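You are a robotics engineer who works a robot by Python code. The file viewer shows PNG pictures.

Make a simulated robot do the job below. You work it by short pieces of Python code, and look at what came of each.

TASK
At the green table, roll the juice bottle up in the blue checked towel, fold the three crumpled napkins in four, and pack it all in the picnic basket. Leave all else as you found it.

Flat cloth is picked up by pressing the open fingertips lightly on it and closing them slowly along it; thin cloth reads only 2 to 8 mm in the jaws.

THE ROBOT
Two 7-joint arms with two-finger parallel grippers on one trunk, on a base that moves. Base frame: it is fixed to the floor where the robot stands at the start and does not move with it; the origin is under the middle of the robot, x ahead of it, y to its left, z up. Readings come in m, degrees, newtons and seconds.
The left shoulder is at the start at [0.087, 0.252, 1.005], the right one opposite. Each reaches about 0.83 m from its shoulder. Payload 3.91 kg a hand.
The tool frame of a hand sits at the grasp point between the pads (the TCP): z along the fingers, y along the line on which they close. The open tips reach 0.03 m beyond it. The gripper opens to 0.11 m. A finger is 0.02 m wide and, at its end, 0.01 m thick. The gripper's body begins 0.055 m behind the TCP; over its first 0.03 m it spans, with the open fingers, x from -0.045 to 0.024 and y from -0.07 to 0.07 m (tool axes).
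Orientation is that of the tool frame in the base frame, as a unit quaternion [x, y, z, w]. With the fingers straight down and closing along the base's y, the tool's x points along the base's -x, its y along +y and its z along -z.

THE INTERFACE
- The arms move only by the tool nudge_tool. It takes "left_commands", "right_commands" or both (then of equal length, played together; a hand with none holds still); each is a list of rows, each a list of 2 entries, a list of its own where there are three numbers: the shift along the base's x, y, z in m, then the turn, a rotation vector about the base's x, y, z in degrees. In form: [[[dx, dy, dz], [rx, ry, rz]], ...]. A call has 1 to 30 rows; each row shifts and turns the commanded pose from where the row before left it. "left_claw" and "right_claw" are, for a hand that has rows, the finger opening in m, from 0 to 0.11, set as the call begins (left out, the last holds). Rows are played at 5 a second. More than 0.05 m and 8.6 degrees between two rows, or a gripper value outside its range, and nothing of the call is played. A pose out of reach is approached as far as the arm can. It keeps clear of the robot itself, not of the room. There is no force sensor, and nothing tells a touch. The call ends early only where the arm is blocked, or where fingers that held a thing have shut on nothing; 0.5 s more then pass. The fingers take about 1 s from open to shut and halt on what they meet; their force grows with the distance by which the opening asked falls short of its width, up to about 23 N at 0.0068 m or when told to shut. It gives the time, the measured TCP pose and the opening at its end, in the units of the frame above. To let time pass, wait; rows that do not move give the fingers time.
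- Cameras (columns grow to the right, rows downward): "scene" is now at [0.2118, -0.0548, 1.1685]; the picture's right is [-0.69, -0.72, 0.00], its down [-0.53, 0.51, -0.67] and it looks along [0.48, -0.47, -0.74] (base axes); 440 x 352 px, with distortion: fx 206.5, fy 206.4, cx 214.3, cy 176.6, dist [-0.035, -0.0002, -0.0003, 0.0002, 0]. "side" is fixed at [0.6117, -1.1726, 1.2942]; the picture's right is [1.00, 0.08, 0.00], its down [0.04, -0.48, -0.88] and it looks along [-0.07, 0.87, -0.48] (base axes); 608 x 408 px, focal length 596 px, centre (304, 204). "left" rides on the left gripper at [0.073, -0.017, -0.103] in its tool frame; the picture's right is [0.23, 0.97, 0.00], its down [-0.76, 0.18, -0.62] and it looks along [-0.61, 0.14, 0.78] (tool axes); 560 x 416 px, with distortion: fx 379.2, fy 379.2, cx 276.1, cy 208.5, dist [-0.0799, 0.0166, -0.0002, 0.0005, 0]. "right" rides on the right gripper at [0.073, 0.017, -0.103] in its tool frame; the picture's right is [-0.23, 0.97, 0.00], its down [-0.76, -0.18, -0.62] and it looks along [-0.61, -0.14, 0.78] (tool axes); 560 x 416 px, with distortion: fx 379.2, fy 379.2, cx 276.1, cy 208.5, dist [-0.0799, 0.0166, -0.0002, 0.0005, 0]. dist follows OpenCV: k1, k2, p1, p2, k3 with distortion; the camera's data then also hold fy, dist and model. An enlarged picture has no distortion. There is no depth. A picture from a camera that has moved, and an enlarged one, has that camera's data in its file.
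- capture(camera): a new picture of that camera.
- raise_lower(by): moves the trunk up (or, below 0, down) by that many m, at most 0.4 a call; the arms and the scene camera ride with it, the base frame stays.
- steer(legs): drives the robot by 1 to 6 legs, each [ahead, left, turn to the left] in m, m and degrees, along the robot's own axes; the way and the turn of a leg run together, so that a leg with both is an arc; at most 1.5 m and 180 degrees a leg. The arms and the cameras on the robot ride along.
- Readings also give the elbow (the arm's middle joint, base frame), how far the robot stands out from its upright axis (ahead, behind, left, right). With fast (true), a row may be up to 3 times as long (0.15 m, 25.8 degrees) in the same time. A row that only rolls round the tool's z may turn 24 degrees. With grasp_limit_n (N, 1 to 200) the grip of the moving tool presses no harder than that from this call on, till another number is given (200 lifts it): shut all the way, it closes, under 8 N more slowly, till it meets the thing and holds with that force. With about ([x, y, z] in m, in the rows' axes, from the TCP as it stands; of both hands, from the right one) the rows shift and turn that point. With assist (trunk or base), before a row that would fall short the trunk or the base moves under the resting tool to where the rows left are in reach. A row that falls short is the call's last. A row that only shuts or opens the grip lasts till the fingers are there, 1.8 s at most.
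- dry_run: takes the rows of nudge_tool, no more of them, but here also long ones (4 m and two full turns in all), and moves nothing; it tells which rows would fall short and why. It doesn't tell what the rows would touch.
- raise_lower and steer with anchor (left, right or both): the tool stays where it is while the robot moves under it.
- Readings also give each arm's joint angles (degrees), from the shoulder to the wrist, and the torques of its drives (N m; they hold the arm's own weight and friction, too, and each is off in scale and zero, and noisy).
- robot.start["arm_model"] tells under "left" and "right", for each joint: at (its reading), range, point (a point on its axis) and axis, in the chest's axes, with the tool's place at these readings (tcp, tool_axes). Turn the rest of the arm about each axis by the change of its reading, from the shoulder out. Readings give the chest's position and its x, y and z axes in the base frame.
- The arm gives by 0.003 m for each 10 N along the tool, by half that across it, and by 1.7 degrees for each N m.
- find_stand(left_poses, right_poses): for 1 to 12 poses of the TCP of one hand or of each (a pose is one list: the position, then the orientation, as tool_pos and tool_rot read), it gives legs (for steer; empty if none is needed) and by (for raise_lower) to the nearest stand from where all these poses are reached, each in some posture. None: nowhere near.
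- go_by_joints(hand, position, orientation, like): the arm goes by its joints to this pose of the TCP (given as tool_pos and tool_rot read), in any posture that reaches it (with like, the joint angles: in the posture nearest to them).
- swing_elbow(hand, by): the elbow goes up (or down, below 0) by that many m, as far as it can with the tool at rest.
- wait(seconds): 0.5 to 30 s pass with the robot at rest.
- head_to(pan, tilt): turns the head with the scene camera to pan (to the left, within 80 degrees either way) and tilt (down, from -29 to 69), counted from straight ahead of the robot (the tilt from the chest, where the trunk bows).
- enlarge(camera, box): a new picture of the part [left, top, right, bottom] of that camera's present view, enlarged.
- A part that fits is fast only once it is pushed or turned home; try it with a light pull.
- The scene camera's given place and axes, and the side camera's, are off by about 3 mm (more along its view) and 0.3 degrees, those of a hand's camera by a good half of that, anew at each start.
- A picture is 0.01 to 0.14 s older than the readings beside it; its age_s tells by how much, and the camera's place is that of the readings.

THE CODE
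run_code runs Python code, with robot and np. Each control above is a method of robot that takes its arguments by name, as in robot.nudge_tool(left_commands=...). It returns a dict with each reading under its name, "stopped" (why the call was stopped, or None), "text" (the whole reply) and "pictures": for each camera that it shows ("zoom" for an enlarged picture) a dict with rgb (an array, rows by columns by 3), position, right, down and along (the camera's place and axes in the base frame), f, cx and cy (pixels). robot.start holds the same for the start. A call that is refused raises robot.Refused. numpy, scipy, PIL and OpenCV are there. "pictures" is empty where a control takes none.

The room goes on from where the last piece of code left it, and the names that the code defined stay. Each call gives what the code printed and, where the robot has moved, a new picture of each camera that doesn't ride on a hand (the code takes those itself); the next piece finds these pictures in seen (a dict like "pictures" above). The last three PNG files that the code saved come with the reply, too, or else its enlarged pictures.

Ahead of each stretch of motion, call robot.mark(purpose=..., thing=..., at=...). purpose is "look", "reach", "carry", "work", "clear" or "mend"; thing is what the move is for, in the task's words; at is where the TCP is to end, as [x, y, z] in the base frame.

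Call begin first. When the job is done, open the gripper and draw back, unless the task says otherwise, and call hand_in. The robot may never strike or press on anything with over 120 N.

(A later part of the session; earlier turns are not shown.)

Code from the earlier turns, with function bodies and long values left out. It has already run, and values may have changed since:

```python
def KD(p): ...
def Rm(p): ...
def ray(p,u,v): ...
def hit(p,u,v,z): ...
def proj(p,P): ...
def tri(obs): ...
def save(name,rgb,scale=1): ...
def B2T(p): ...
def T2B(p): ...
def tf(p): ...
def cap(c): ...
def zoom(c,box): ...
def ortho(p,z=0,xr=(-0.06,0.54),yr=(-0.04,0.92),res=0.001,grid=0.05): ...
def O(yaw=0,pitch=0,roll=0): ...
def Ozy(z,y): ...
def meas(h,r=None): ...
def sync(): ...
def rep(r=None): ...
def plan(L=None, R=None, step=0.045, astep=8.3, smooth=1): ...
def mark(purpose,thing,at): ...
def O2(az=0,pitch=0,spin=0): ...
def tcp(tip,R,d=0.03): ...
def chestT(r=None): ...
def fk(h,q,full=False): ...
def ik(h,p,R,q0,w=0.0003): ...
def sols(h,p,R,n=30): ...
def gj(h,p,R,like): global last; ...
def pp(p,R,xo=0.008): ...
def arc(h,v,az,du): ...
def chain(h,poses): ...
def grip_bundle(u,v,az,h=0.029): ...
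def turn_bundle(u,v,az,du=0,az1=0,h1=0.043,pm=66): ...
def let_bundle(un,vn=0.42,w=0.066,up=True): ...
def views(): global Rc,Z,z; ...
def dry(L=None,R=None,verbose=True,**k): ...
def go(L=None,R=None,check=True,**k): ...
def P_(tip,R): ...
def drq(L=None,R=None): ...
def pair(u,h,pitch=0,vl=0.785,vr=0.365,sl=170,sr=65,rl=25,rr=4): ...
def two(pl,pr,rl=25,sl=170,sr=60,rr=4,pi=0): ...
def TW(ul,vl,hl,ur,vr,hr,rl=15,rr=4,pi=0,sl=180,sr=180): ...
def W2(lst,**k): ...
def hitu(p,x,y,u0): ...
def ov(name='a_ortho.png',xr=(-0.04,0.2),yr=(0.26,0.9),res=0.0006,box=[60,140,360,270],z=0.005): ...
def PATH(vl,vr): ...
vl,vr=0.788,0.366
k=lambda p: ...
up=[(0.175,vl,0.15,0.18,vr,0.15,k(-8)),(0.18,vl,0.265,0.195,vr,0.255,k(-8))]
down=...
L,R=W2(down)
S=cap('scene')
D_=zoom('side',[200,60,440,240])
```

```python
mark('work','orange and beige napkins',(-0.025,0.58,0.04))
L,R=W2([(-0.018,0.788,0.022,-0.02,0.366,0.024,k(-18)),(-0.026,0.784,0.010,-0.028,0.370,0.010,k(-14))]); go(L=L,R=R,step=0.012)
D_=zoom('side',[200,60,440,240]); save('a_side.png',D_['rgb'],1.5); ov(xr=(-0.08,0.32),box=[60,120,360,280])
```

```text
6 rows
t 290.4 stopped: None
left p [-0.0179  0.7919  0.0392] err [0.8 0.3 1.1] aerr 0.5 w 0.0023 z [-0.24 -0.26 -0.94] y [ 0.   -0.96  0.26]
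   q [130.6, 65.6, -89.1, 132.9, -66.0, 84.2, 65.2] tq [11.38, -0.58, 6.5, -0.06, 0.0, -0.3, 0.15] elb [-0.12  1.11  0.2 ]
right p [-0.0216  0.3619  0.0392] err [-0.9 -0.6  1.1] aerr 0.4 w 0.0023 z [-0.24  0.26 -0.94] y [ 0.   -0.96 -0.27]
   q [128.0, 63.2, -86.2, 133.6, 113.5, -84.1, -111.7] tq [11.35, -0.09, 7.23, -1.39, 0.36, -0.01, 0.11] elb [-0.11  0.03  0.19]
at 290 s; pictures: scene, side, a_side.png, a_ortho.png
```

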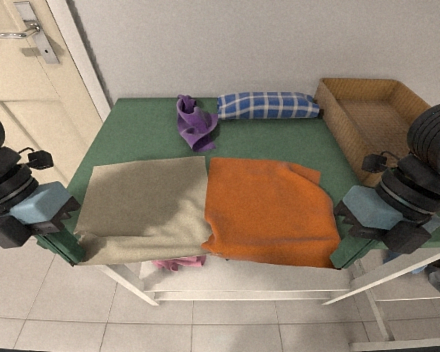

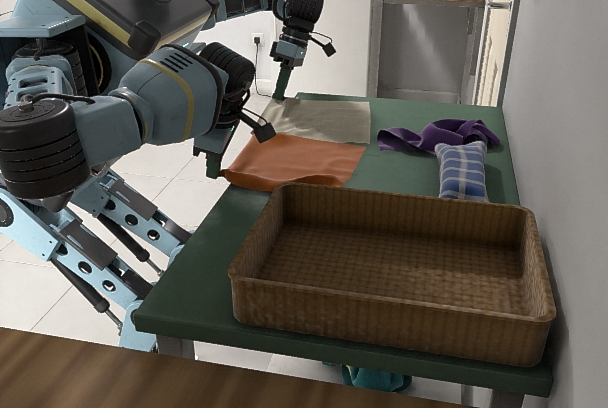

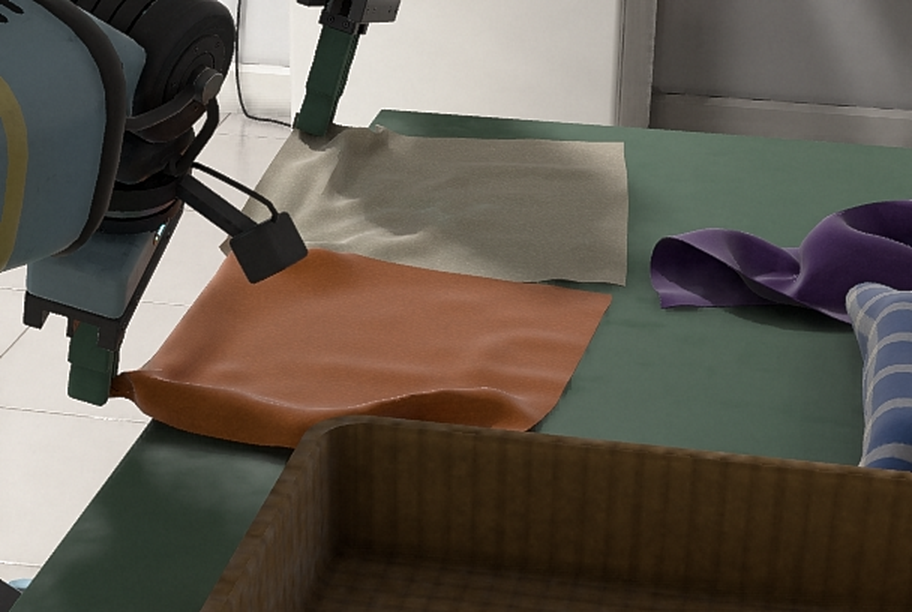

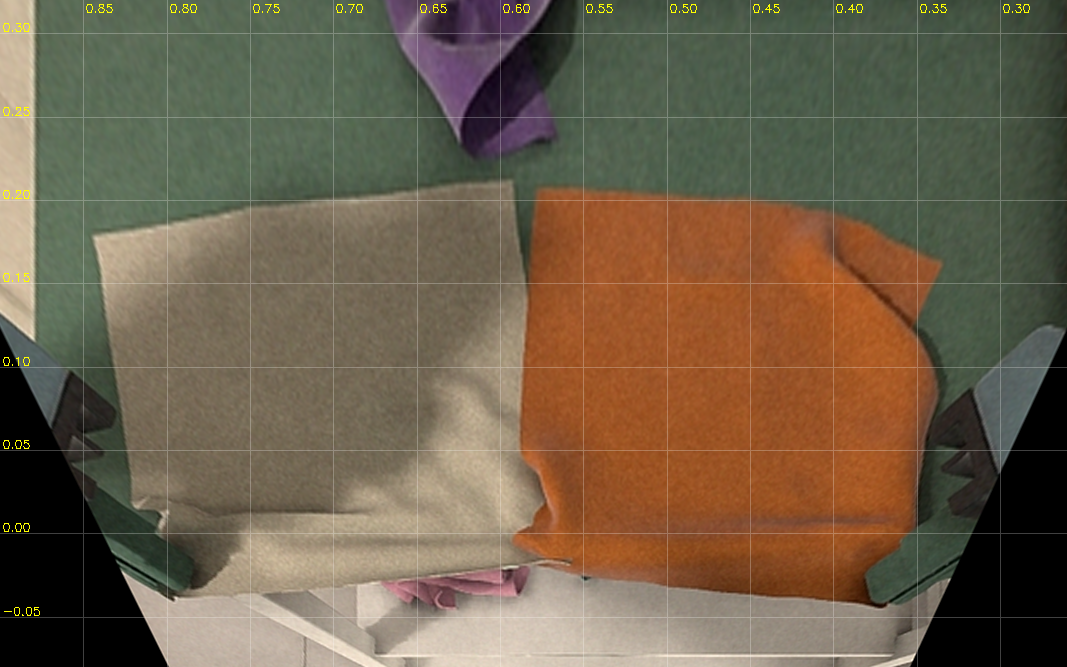

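```python
def RL(pi=0,roll=12): return O(270,pi,-roll)
def RR(pi=0,roll=8): return O(90,pi,roll)
print(RL().as_matrix().round(2)); print(RR(-20).as_matrix().round(2))
def PT(u,v,h,R): return P_(np.array([u,v,h]),R)
Lw=[PT(-0.04,0.787,0.04,O(180,-14,-15)),PT(0.05,0.72,0.09,O(220,-5,-15)),PT(0.16,0.575,0.075,RL(0,15))]
Rw=[PT(-0.042,0.367,0.04,O(180,-14,15)),PT(0.04,0.36,0.08,O(140,-14,10)),PT(0.115,0.352,0.06,RR(-20,5))]
print(dry(Lw,Rw))
# later poses
for pi in (0,10,20):
    print(pi,dry(Lw+[PT(0.04,0.575,0.01,RL(pi,25))],Rw+[PT(0.04,0.352,0.01,RR(pi,10))]))
print(dry(Lw,Rw+[PT(0.18,0.345,0.0,RR(-20,5))]))
```

```text
[[ 0.    1.    0.  ]
 [ 0.98 -0.   -0.21]
 [-0.21  0.   -0.98]]
[[-0.   -0.94 -0.34]
 [-0.99 -0.05  0.13]
 [-0.14  0.34 -0.93]]
every row is in reach
True
every row is in reach
0 True
left hand would fall short: row 17 (row 17: joint 1, 7 at its end (1 is at the shoulder); short by 0.037 m and 4.0 degrees; another posture of the arm reaches the last pose; with assist the robot looks for a place from which the rows are in reach)
10 False
left hand would fall short: row 16, 17, 18 (row 16: joint 1, 7 at its end (1 is at the shoulder); short by 0.011 m and 2.0 degrees; another posture of the arm reaches the last pose; with assist the robot looks for a place from which the rows are in reach)
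right hand would fall short: row 18 (row 18: joint 4 at its end (1 is at the shoulder); short by 0.005 m and 2.0 degrees; the last pose is in reach with the trunk moved by -0.1 m; with assist the robot looks for a place from which the rows are in reach)
20 False
every row is in reach
True
at 290 s; pictures: scene, side
```

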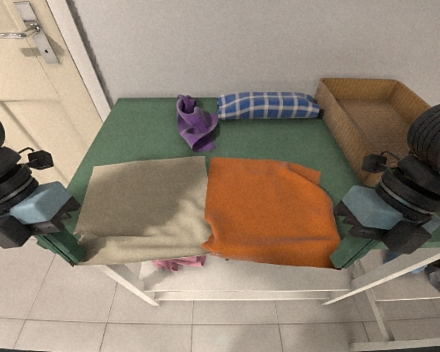

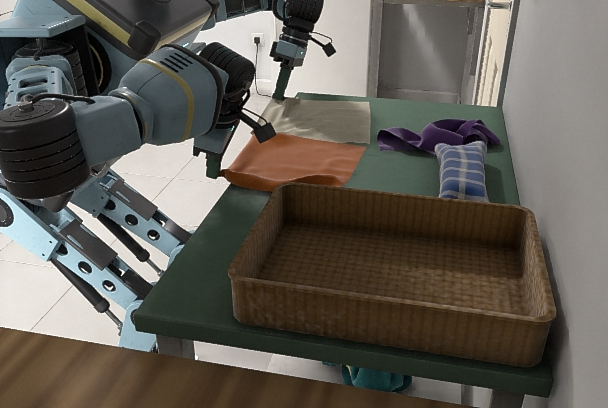

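```python
def RL(pi=0,roll=12): return O(90,pi,-roll)
Lw=[PT(-0.04,0.787,0.04,O(180,-14,-15)),PT(0.05,0.72,0.09,O(140,-5,-15)),PT(0.16,0.585,0.07,RL(0,15))]
ok=dry(Lw,Rw); print(ok)
for pi in (0,10,20):
    print(pi,dry(Lw+[PT(0.04,0.575,0.01,RL(pi,25))],Rw+[PT(0.04,0.352,0.01,RR(pi,10))]))
if ok:
    mark('clear','orange and beige napkins',(-0.04,0.58,0.07))
    go(L=[None],R=[None],lc=0.02,rc=0.02,quiet=True)
    mark('reach','orange napkin',(0.14,0.46,0.09))
    go(L=Lw,R=Rw,lc=0.045,rc=0.045,step=0.04)
    D_=zoom('side',[200,60,440,240]); save('a_side.png',D_['rgb'],1.5); ov(xr=(-0.08,0.32),box=[60,120,360,280])
    Ll=cap('left'); Rr=cap('right'); save('a_r.png',np.hstack([Ll['rgb'],Rr['rgb']]),1.2)
```

```text
every row is in reach
True
every row is in reach
0 True
every row is in reach
10 True
right hand would fall short: row 18 (row 18: joint 4 at its end (1 is at the shoulder); short by 0.005 m and 2.0 degrees; the last pose is in reach with the trunk moved by -0.1 m; with assist the robot looks for a place from which the rows are in reach)
20 False
13 rows
t 294.4 stopped: None
left p [0.1608 0.5936 0.1004] err [0.8 0.9 1.4] aerr 0.2 w 0.0453 z [-0.   -0.26 -0.97] y [-1.  0.  0.]
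   q [131.9, 22.0, -82.1, 91.9, -78.4, 85.9, -18.9] tq [18.09, 1.33, 8.21, 0.52, -0.2, -0.59, 0.18] elb [0.04 0.92 0.23]
right p [0.1237 0.3496 0.0887] err [-1.5  0.1  0.6] aerr 0.2 w 0.0453 z [-0.34  0.08 -0.94] y [-0.94 -0.03  0.34]
   q [140.8, 42.9, -98.0, 94.7, 120.3, -100.1, -37.5] tq [16.87, -1.24, 8.17, -1.85, 0.22, -0.1, 0.01] elb [-0.03  0.11  0.25]
at 294 s; pictures: scene, side, a_side.png, a_ortho.png, a_r.png
```

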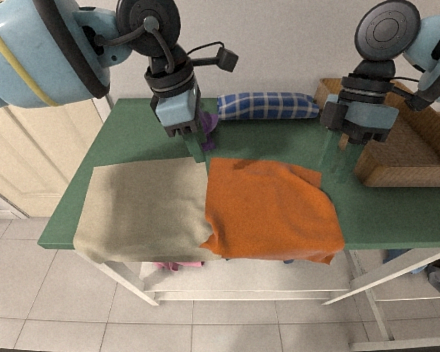

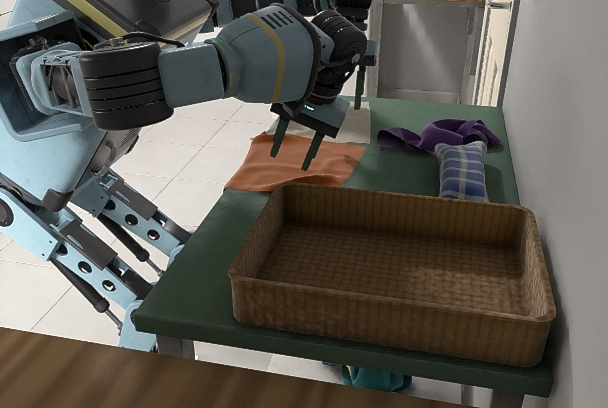

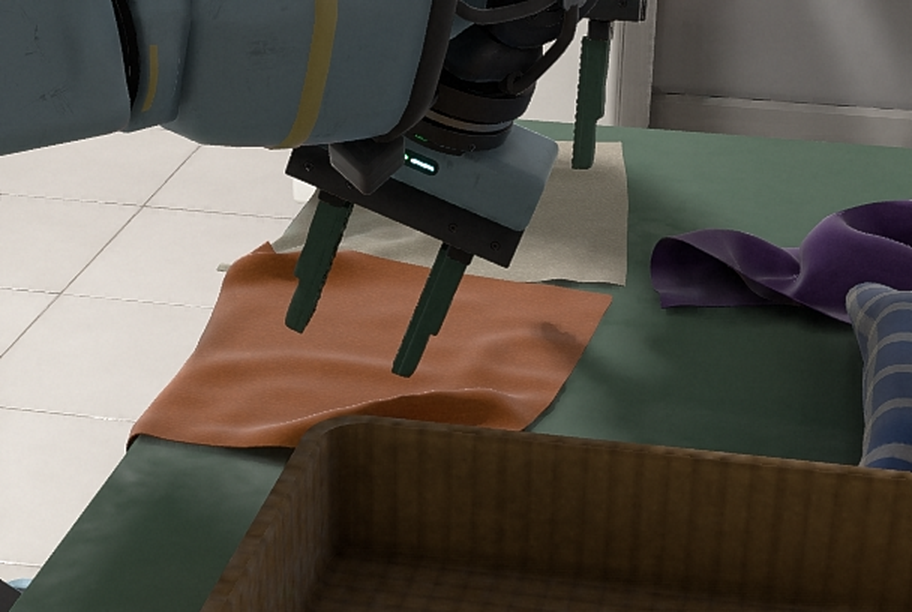

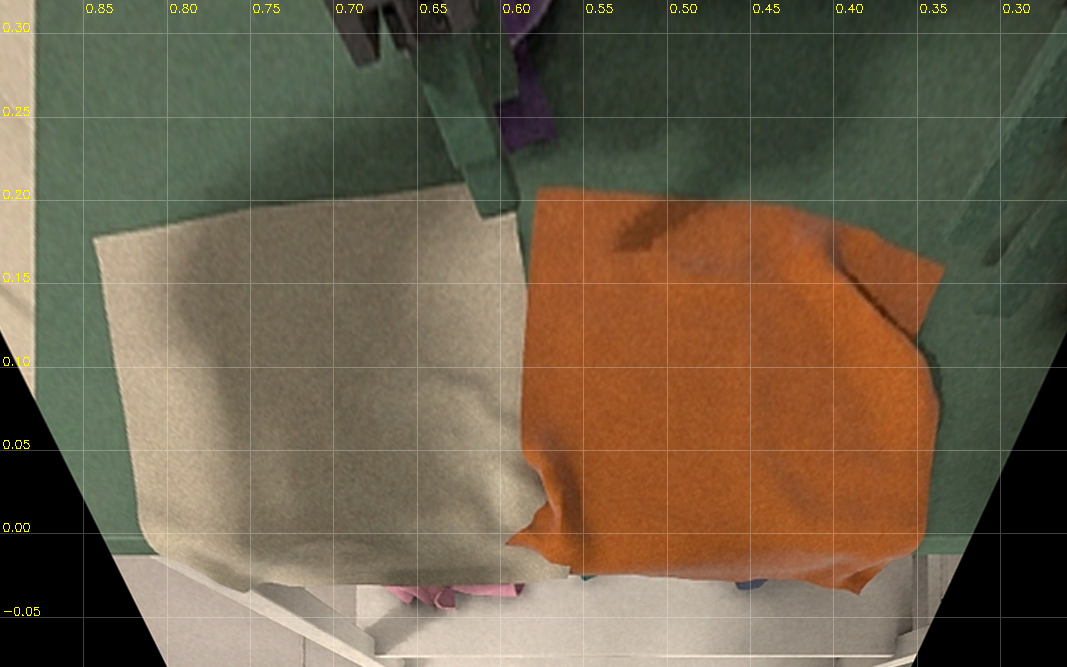

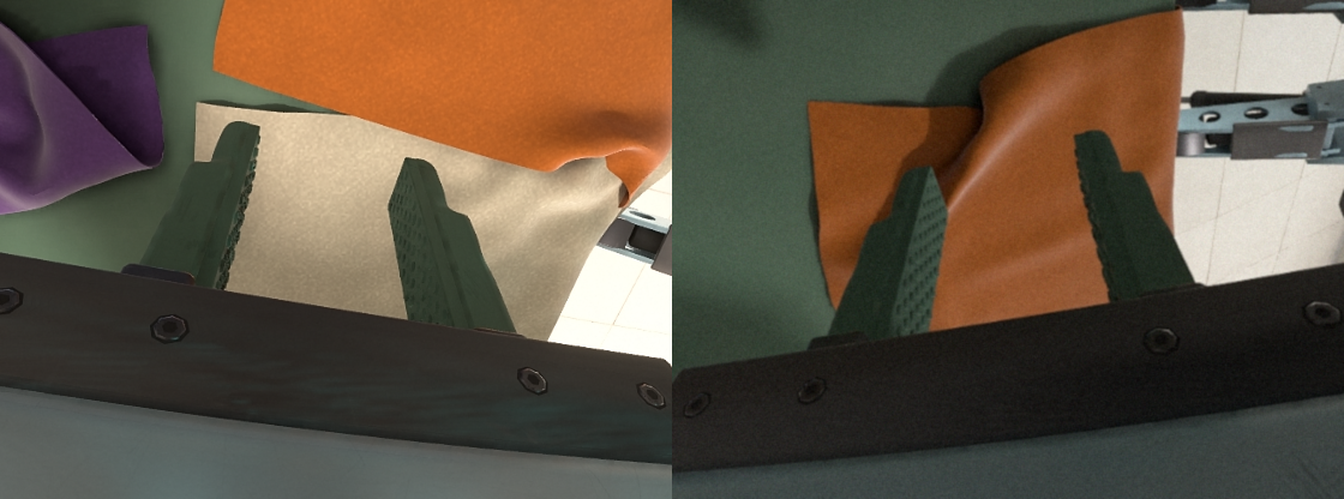

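```python
def hl(x,y,z=0.001): return np.round(hit(Ll,x/1.2,y/1.2,z),4)
def hr(x,y,z=0.001): return np.round(hit(Rr,(x-672)/1.2,y/1.2,z),4)
print('or inner far',hl(213,70),'far edge',hl(224,0),'inner edge',hl(350,115),'beige inner far',hl(196,102),'purple',hl(148,26),hl(163,160))
print('or outer far',hr(807,100),'outer edge',hr(975,107),'far edge',hr(820,250), 'pleat',hr(982,85,0.015),hr(950,200,0.015))
im=ortho(Rr,z=0.002,xr=(0.0,0.24),yr=(0.28,0.46),res=0.0003,grid=0.02); save('a_o.png',im,1)
```

```text
or inner far [0.2146 0.5668 0.001 ] far edge [0.2139 0.5374 0.001 ] inner edge [0.1496 0.5733 0.001 ] beige inner far [0.2204 0.5822 0.001 ] purple [0.2447 0.5542 0.001 ] [0.2329 0.6122 0.001 ]
or outer far [0.1668 0.3264 0.001 ] outer edge [0.1044 0.3531 0.001 ] far edge [0.1933 0.3923 0.001 ] pleat [0.1024 0.339  0.015 ] [0.1291 0.3838 0.015 ]
at 294 s; pictures: a_o.png
```

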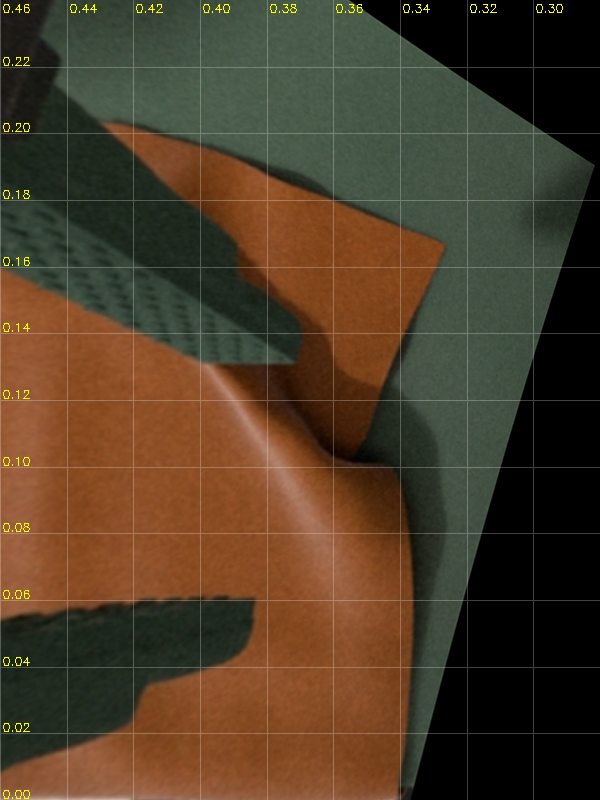

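```python
mark('reach','orange napkin',(0.165,0.45,0.03))
Rl=O(92,0,0); Rr_=O(67,0,0)
go(L=[PT(0.184,0.557,0.03,O(92,0,-4)),PT(0.185,0.555,0.008,Rl),PT(0.185,0.555,-0.0005,Rl)],
   R=[PT(0.156,0.343,0.035,O(72,-4,1)),PT(0.150,0.345,0.008,Rr_),PT(0.147,0.347,-0.0005,Rr_)],lc=0.043,rc=0.042,step=0.025)
Ll=cap('left'); Rr=cap('right'); im1=np.hstack([Ll['rgb'],Rr['rgb']])
go(L=[None],R=[None],lc=0,rc=0,grasp_limit_n=7.5)
Ll=cap('left'); Rr=cap('right'); save('a_r.png',np.vstack([im1,np.hstack([Ll['rgb'],Rr['rgb']])]),1.2)
ov(xr=(-0.08,0.32),box=[60,120,360,280])
```

```text
7 rows
t 296.2 stopped: None
left p [0.1856 0.5563 0.0317] err [0.6 1.3 2.2] aerr 0.3 w 0.0421 z [-0. -0. -1.] y [-1.   -0.04  0.  ]
   q [130.6, 7.3, -91.1, 76.6, -84.6, 90.5, -18.6] tq [18.82, 1.52, 7.9, 0.75, -0.31, -0.25, 0.12] elb [0.05 0.83 0.21]
right p [0.1465 0.3469 0.0337] err [-0.5 -0.1  4.2] aerr 0.5 w 0.0421 z [ 0.01  0.   -1.  ] y [-0.92  0.39 -0.01]
   q [141.8, 45.9, -104.6, 106.9, 99.8, -83.8, -7.8] tq [11.96, -1.5, 5.68, -0.85, 0.46, 0.08, 0.09] elb [-0.04  0.1   0.25]
1 rows
t 299.1 stopped: None
left p [0.1857 0.5562 0.0317] err [0.7 1.2 2.2] aerr 0.4 w 0.0021 z [ 0.   -0.01 -1.  ] y [-1.   -0.04 -0.  ]
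   q [130.7, 7.4, -91.1, 77.0, -84.9, 90.4, -18.3] tq [19.52, 1.65, 7.88, 0.07, -0.23, -0.17, 0.15] elb [0.05 0.83 0.21]
right p [0.1457 0.3473 0.0337] err [-1.3  0.3  4.2] aerr 0.3 w 0.0021 z [ 0.  0. -1.] y [-0.92  0.39 -0.  ]
   q [141.7, 45.9, -104.4, 106.9, 100.0, -84.1, -7.7] tq [12.69, -1.17, 6.09, -1.89, -0.04, -0.21, 0.03] elb [-0.04  0.1   0.25]
at 299 s; pictures: scene, side, a_r.png, a_ortho.png
```

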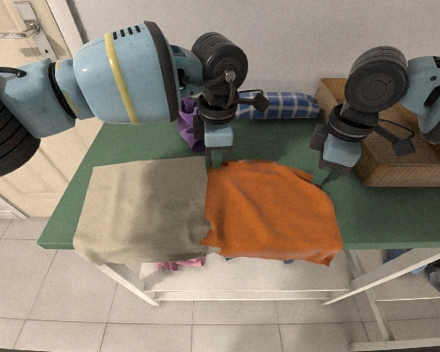

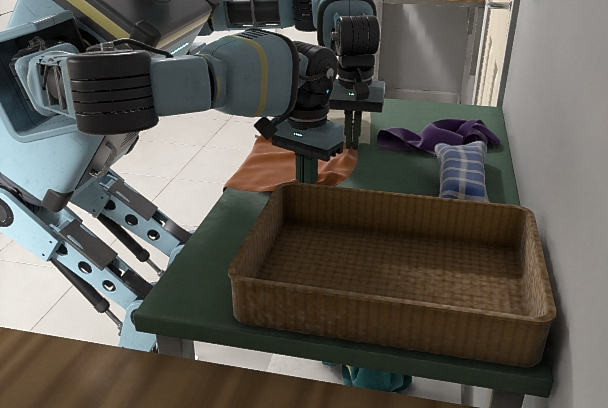

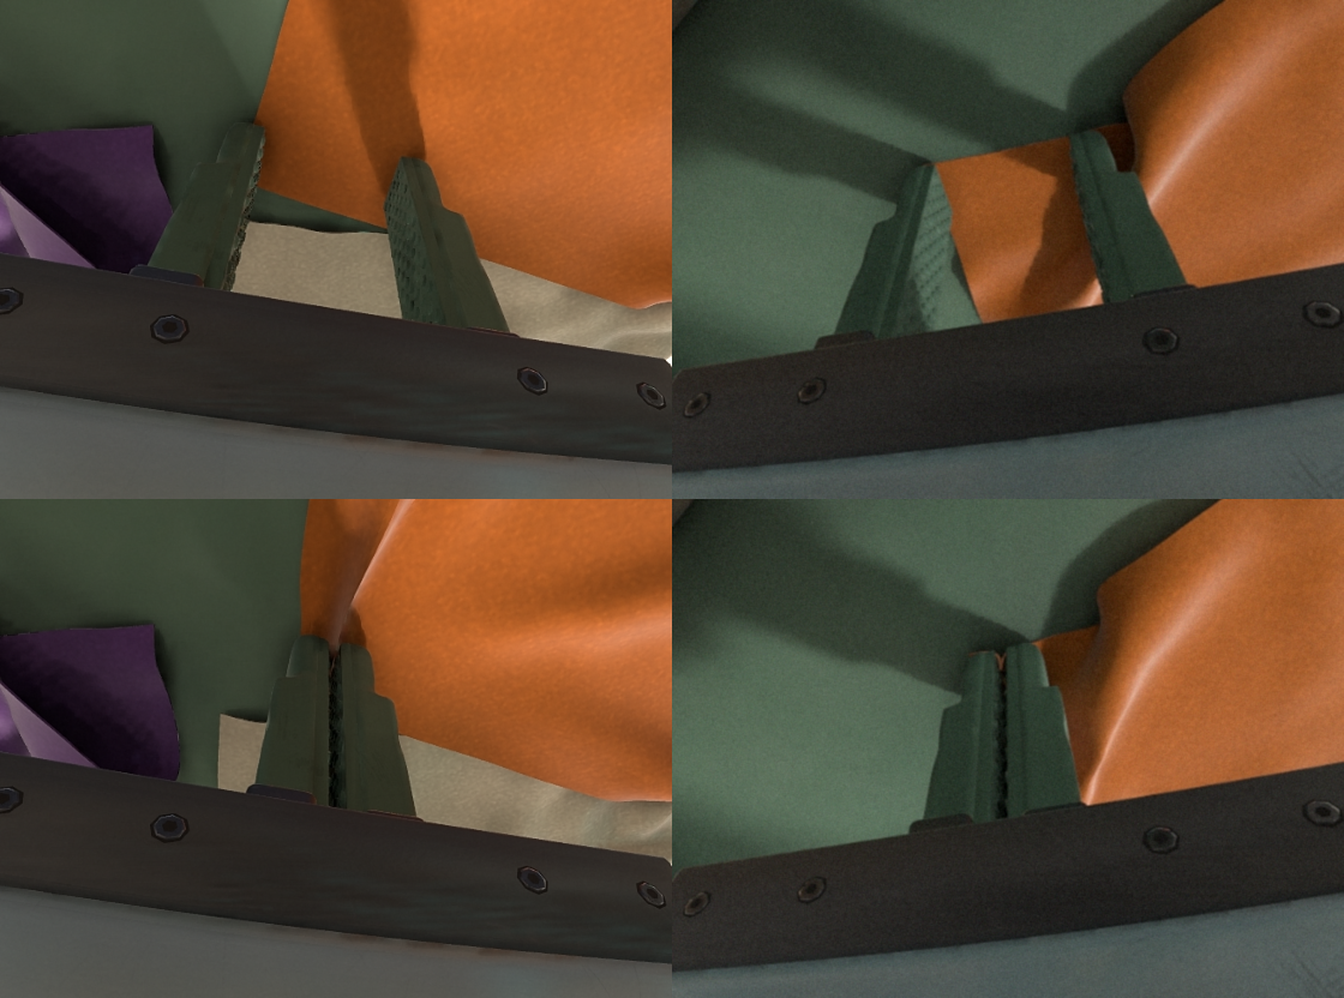

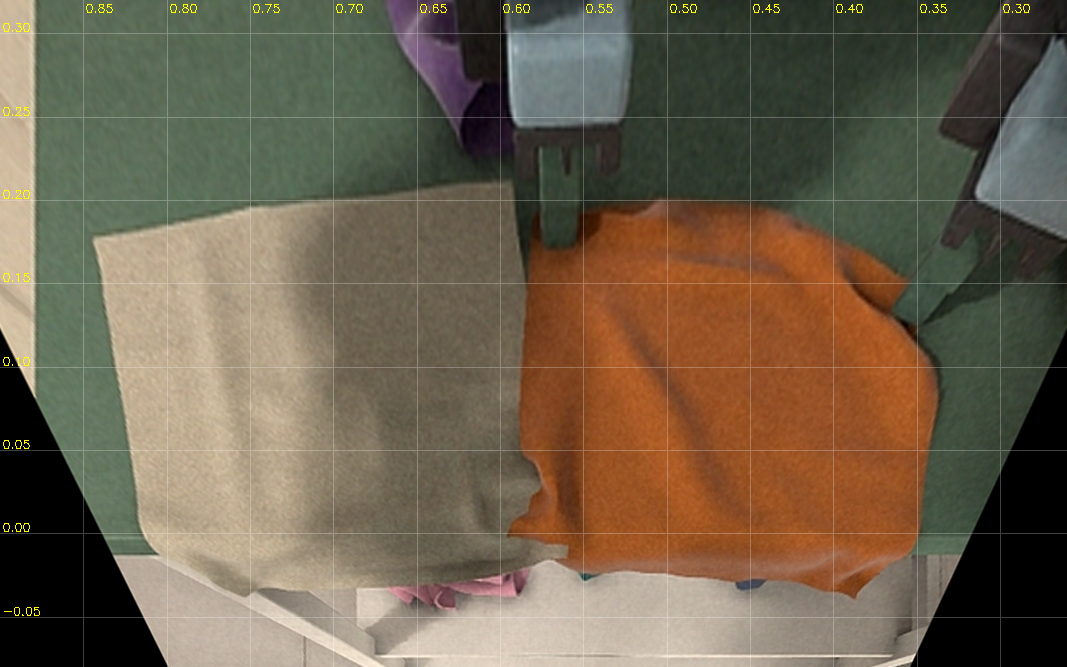

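```python
mark('work','orange napkin',(0.19,0.45,0.075))
go(L=[PT(0.187,0.555,0.02,O(92,0,-2)),PT(0.188,0.556,0.045,RL(0,6))],R=[PT(0.175,0.342,0.02,O(78,0,0)),PT(0.195,0.341,0.045,RR(0,3))],grasp_limit_n=20,step=0.015)
D_=zoom('side',[200,60,440,240]); save('a_side.png',D_['rgb'],1.5); ov(xr=(-0.08,0.32),box=[60,120,360,280])
```

```text
6 rows
t 301.3 stopped: None
left p [0.1886 0.5594 0.0753] err [0.6 0.3 0.5] aerr 0.1 w 0.0021 z [-0.   -0.1  -0.99] y [-1. -0.  0.]
   q [132.6, 10.3, -86.5, 77.9, -81.7, 90.6, -21.8] tq [19.66, 1.15, 8.0, 0.31, -0.17, -0.4, 0.09] elb [0.05 0.85 0.23]
right p [0.1933 0.3397 0.0755] err [-1.7  0.3  0.5] aerr 0.4 w 0.0021 z [ 0.01  0.05 -1.  ] y [-1.  0. -0.]
   q [142.4, 42.7, -100.6, 93.8, 104.1, -87.8, -39.8] tq [17.1, -1.12, 8.25, -2.32, 0.08, -0.04, 0.1] elb [-0.03  0.11  0.26]
at 301 s; pictures: scene, side, a_side.png, a_ortho.png
```

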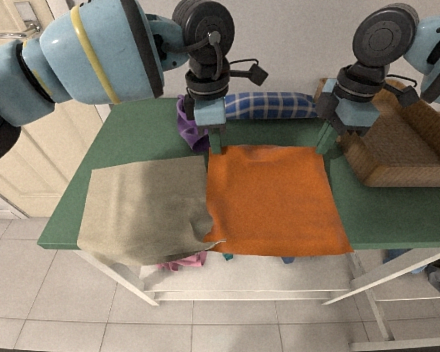

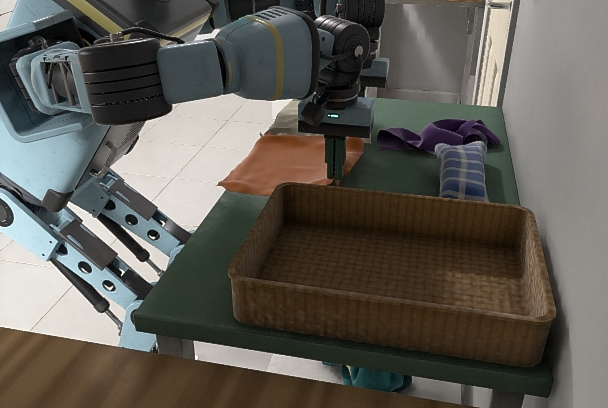

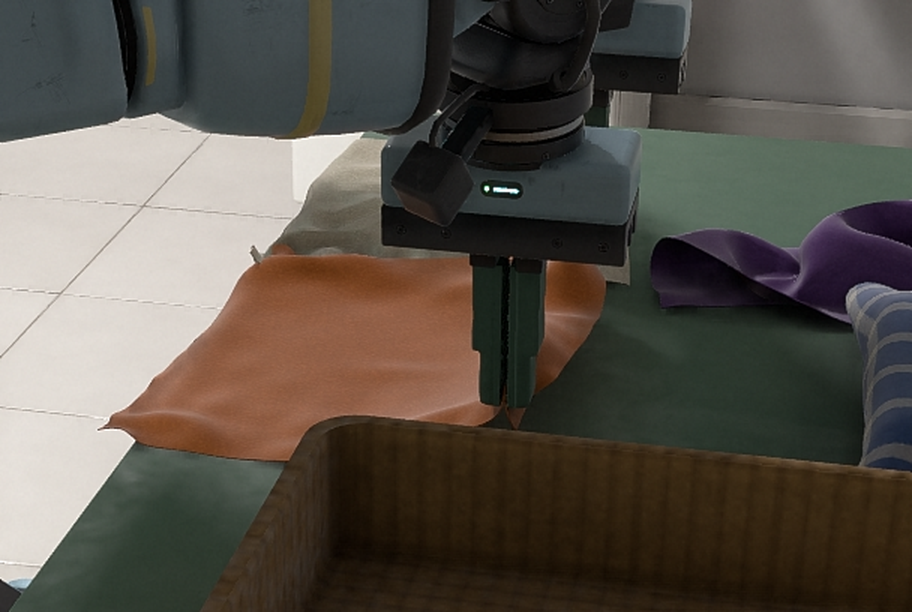

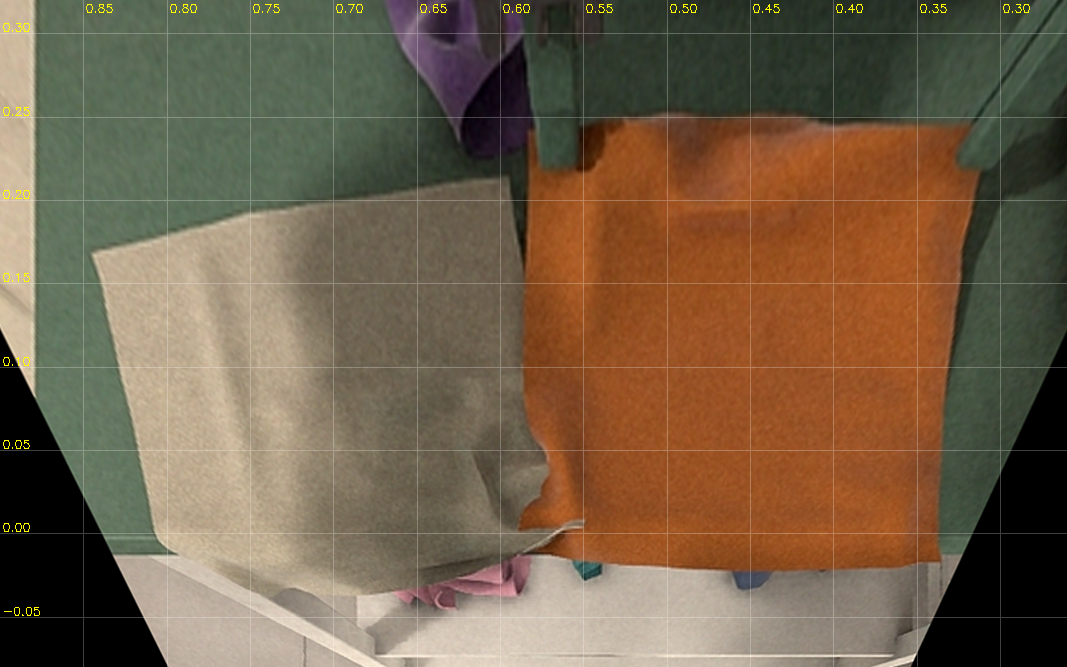

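```python
mark('work','orange napkin',(0.03,0.45,0.04))
arc=[(0.165,0.065,2),(0.12,0.082,5),(0.068,0.065,8),(0.038,0.032,10),(0.030,0.012,10)]
Lw=[PT(u+0.004,0.558+0.0015*i,h,RL(p,min(25,10+5*i))) for i,(u,h,p) in enumerate(arc)]
Rw=[PT(u-0.002,0.341,h,RR(p,min(10,4+2*i))) for i,(u,h,p) in enumerate(arc)]
go(L=Lw,R=Rw,step=0.02)
D_=zoom('side',[200,90,380,220]); save('a_side.png',D_['rgb'],1.5); ov(xr=(-0.08,0.25),box=[60,120,360,280])
Ll=cap('left'); Rr=cap('right'); save('a_r.png',np.hstack([Ll['rgb'],Rr['rgb']]),1.2)
```

```text
13 rows
t 304.4 stopped: None
left p [0.0293 0.5779 0.0395] err [0.6 1.4 0.7] aerr 0.2 w 0.0021 z [ 0.17 -0.42 -0.89] y [-0.99 -0.07 -0.15]
   q [126.2, 30.5, -85.6, 130.3, -101.2, 70.6, 14.2] tq [14.76, 0.41, 7.64, 0.32, -0.35, -0.36, 0.08] elb [0.02 0.96 0.19]
right p [0.021 0.336 0.042] err [-1.8  0.1  0.9] aerr 0.3 w 0.0021 z [ 0.18  0.17 -0.97] y [-0.98  0.03 -0.18]
   q [144.1, 67.8, -100.7, 140.7, 92.5, -76.4, -15.8] tq [9.66, -2.37, 6.49, -2.28, -0.04, -0.05, 0.02] elb [-0.13  0.02  0.23]
at 304 s; pictures: scene, side, a_side.png, a_ortho.png, a_r.png
```

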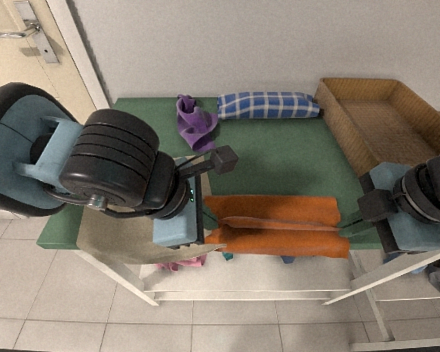

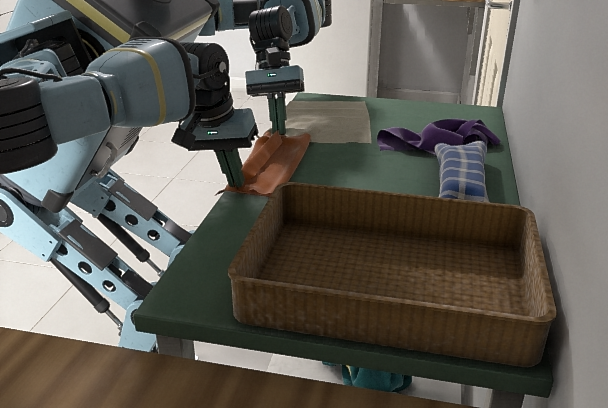

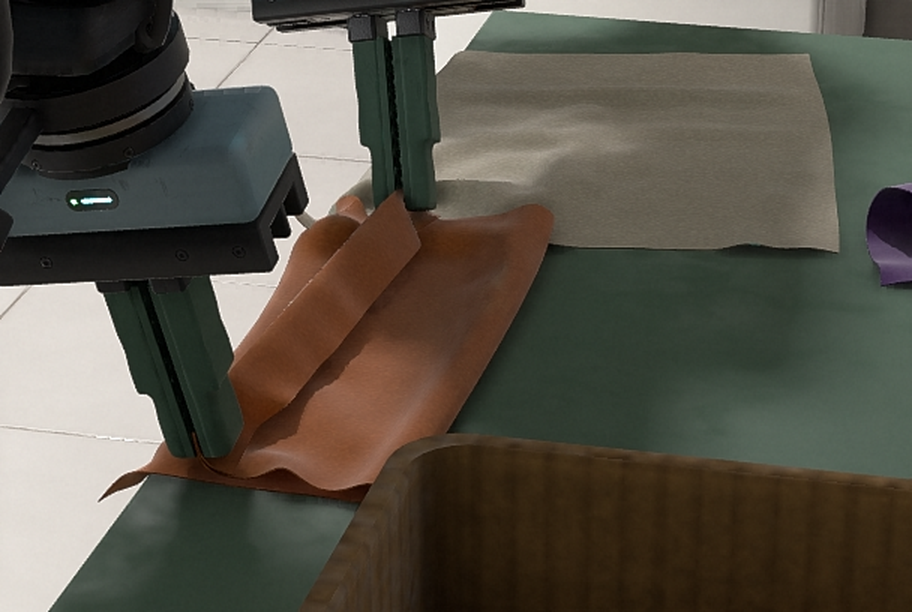

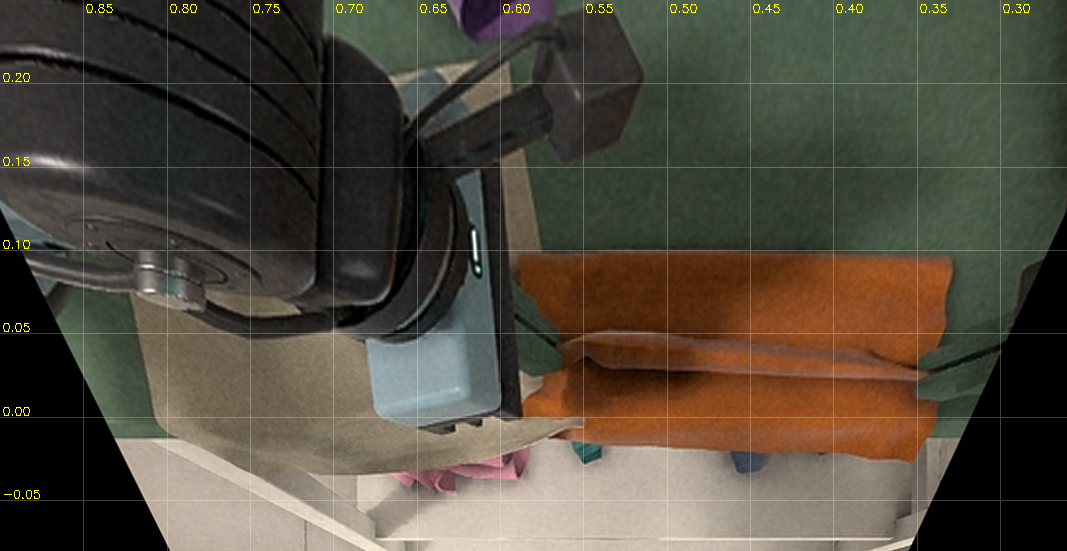

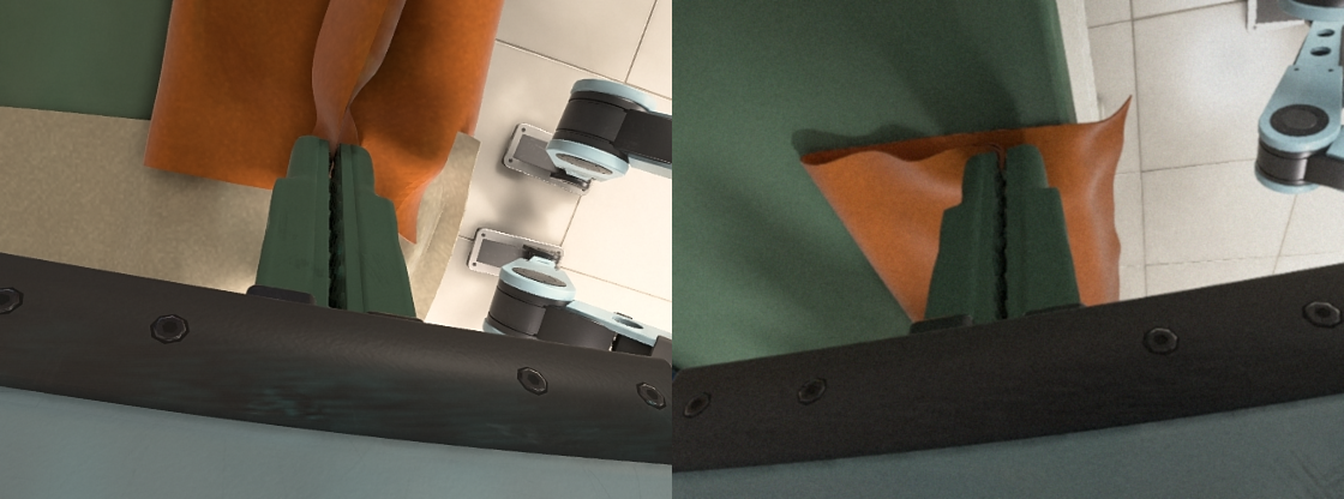

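```python
mark('clear','orange napkin',(0.02,0.45,0.09))
Lw=[PT(0.026,0.564,0.024,RL(6,25)),PT(0.010,0.566,0.036,RL(0,27)),PT(0.03,0.59,0.075,RL(0,27))]
Rw=[PT(0.021,0.341,0.024,RR(7,10)),PT(0.005,0.341,0.036,RR(2,10)),PT(0.03,0.35,0.075,RR(0,10))]
print(dry(Lw,Rw))
go(L=[None],R=[None],lc=0.02,rc=0.02,quiet=True)
go(L=Lw,R=Rw,step=0.015)
D_=zoom('side',[200,90,380,220]); save('a_side.png',D_['rgb'],1.5); ov(xr=(-0.08,0.25),box=[60,120,360,280])
Ll=cap('left'); Rr=cap('right'); save('a_r.png',np.hstack([Ll['rgb'],Rr['rgb']]),1.2)
```

```text
every row is in reach
True
7 rows
t 307.0 stopped: None
left p [0.0309 0.6053 0.1019] err [0.9 1.7 0.2] aerr 0.3 w 0.02 z [ 0.   -0.45 -0.89] y [-1. -0. -0.]
   q [129.3, 35.8, -77.3, 125.1, -79.2, 73.5, 0.8] tq [14.17, 0.61, 7.6, 0.34, -0.29, -0.6, 0.09] elb [0.   0.99 0.21]
right p [0.0288 0.3445 0.105 ] err [-1.2 -0.3  0.5] aerr 0.2 w 0.02 z [ 0.    0.17 -0.99] y [-1.  0. -0.]
   q [150.0, 61.6, -96.2, 129.5, 112.3, -85.2, -21.7] tq [11.43, -2.95, 7.15, -2.47, 0.0, 0.17, 0.1] elb [-0.11  0.04  0.26]
at 307 s; pictures: scene, side, a_side.png, a_ortho.png, a_r.png
```

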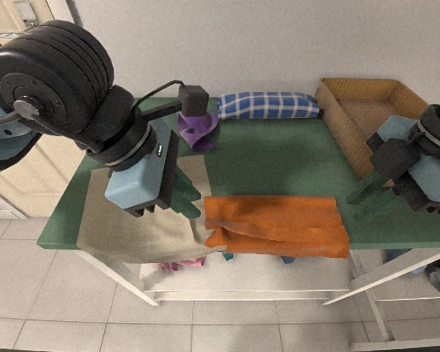

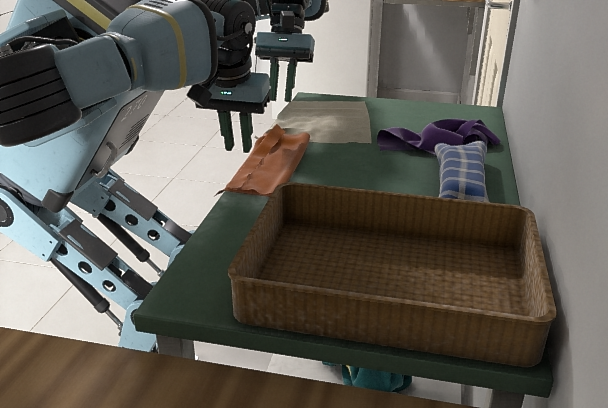

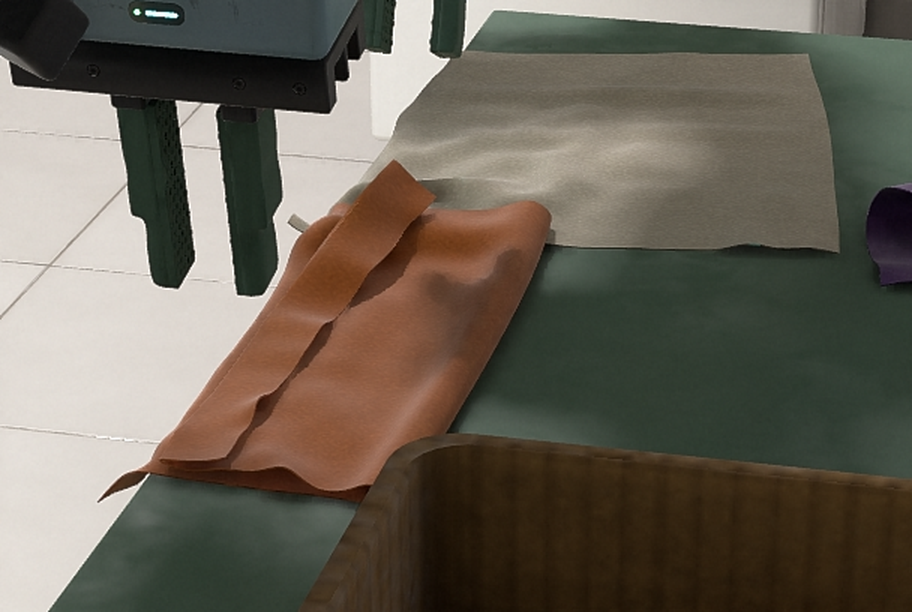

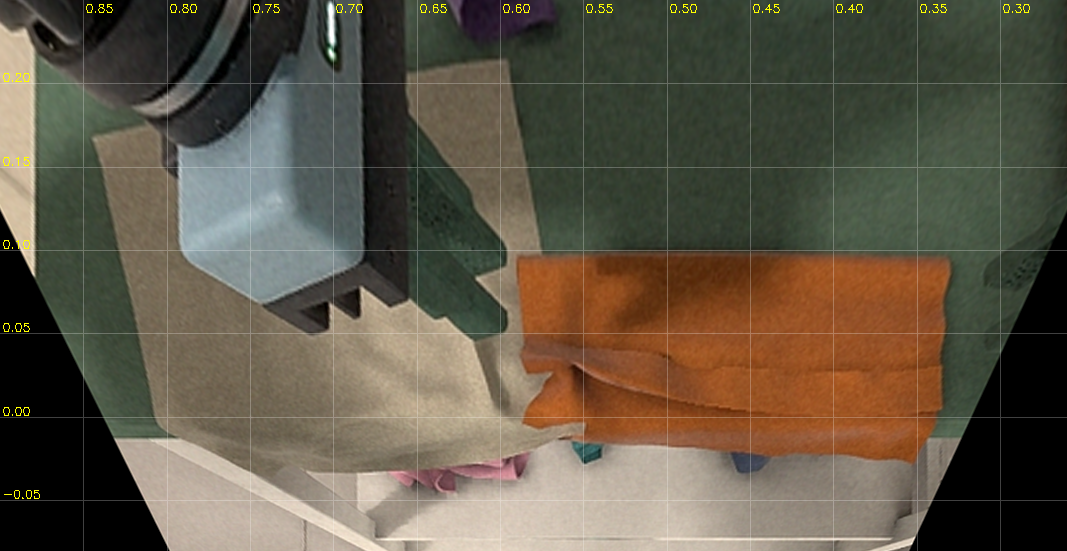

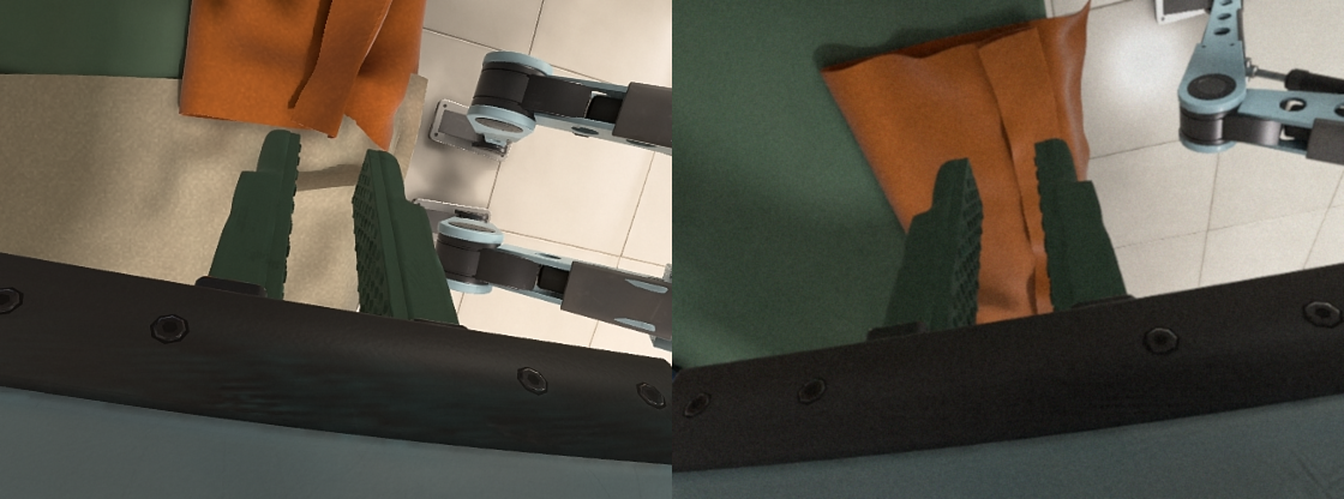

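```python
ZL=zoom('left',[130,0,390,170]); save('a_l.png',ZL['rgb'],1.6)
ZS=zoom('side',[245,110,325,170]); save('a_side.png',ZS['rgb'],1.6)
ZC=zoom('scene',[190,185,290,265]); save('a_scene.png',ZC['rgb'],2)
```

```text
at 307 s; pictures: a_l.png, a_side.png, a_scene.png
```

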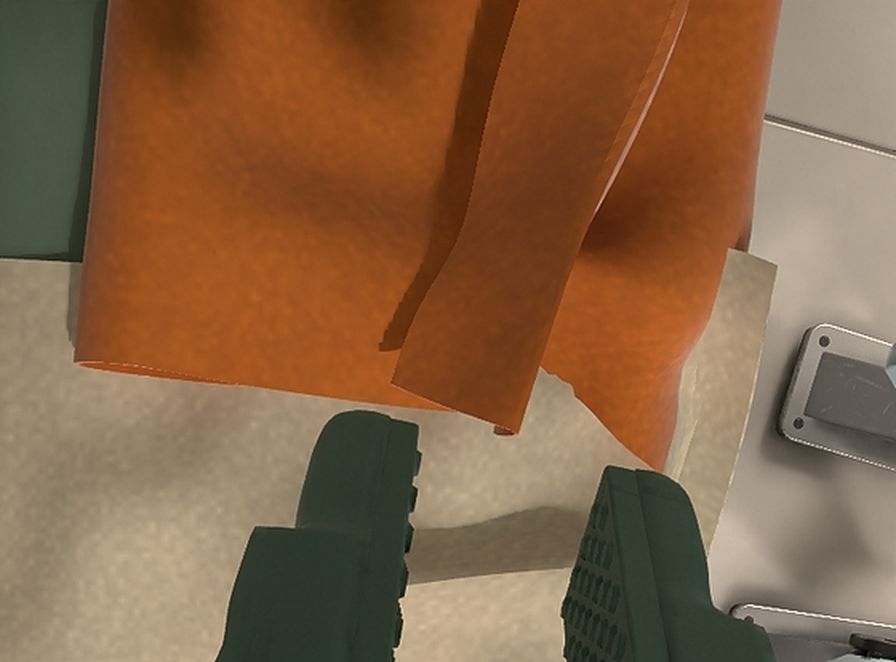

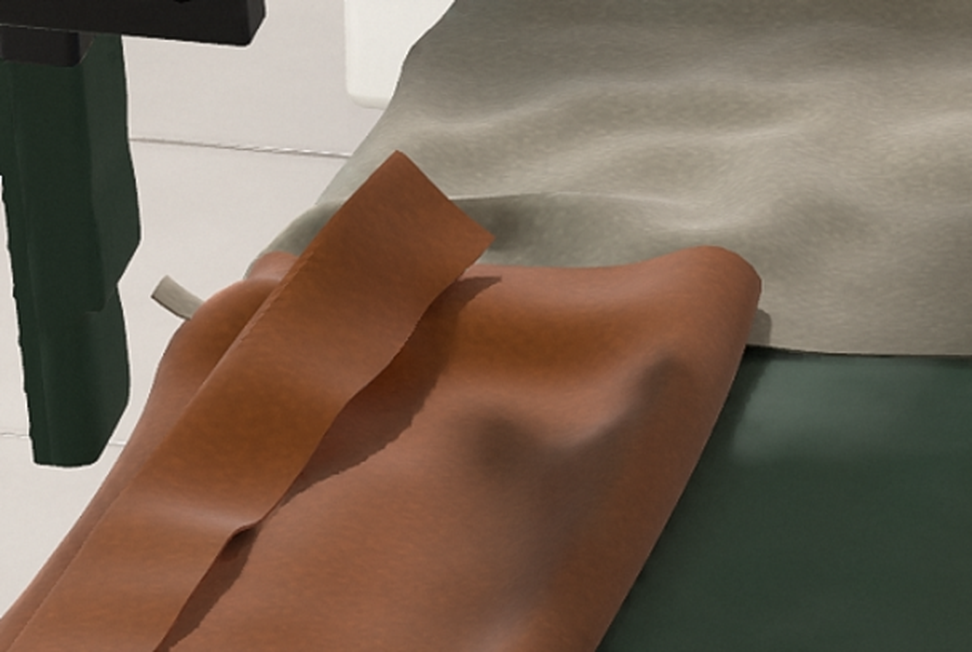

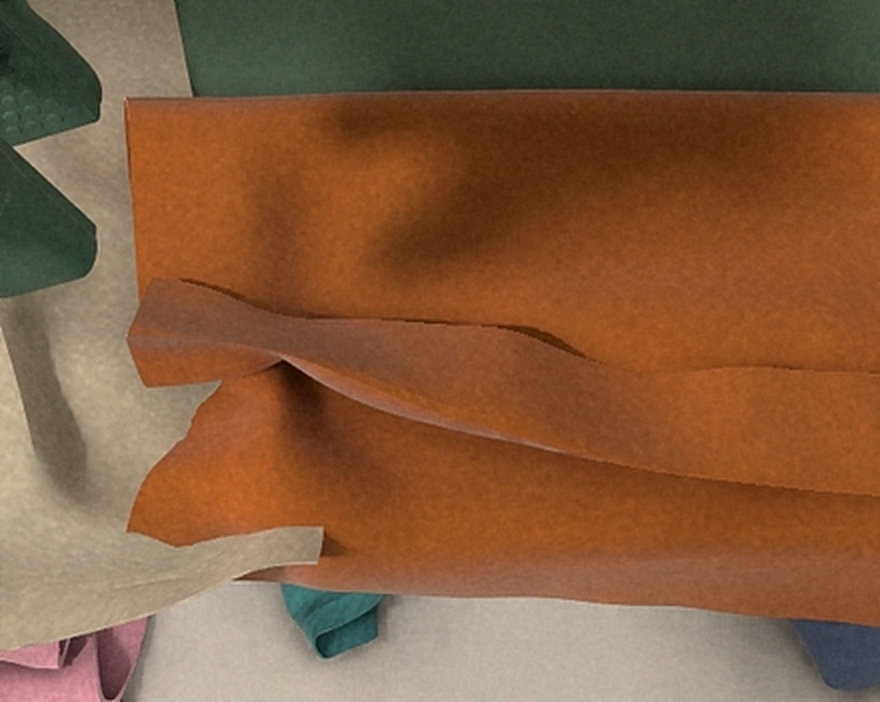

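```python
print('hem corner',tri([(ZL,392/1.6,383/1.6),(ZS,493/1.6,238/1.6),(ZC,153/2,279/2)]))
print('crease end',tri([(ZL,520/1.6,433/1.6),(ZS,398/1.6,151/1.6),(ZC,127/2,342/2)]))
print('fold end',tri([(ZL,76/1.6,361/1.6),(ZS,757/1.6,280/1.6),(ZC,125/2,98/2)]))
print('hem kink',tri([(ZS,250/1.6,525/1.6),(ZC,590/2,358/2)]))
print('base',hit(ZC,146/2,386/2,0.008),hit(ZL,497/1.6,430/1.6,0.008))
Rr=cap('right'); im=ortho(Rr,z=0.004,xr=(-0.04,0.12),yr=(0.3,0.48),res=0.0003,grid=0.02); save('a_o.png',im,1)
```

```text
hem corner (array([0.0466, 0.5784, 0.0188]), array([0.005 , 0.0034, 0.0052]))
crease end (array([0.0265, 0.5826, 0.0325]), array([0.0053, 0.0044, 0.0058]))
fold end (array([0.0962, 0.5856, 0.0116]), array([0.0053, 0.0031, 0.0054]))
hem kink (array([0.0304, 0.4898, 0.0005]), array([0.0036, 0.0036]))
base [0.0241 0.5833 0.008 ] [0.0282 0.5763 0.008 ]
at 307 s; pictures: a_o.png
```

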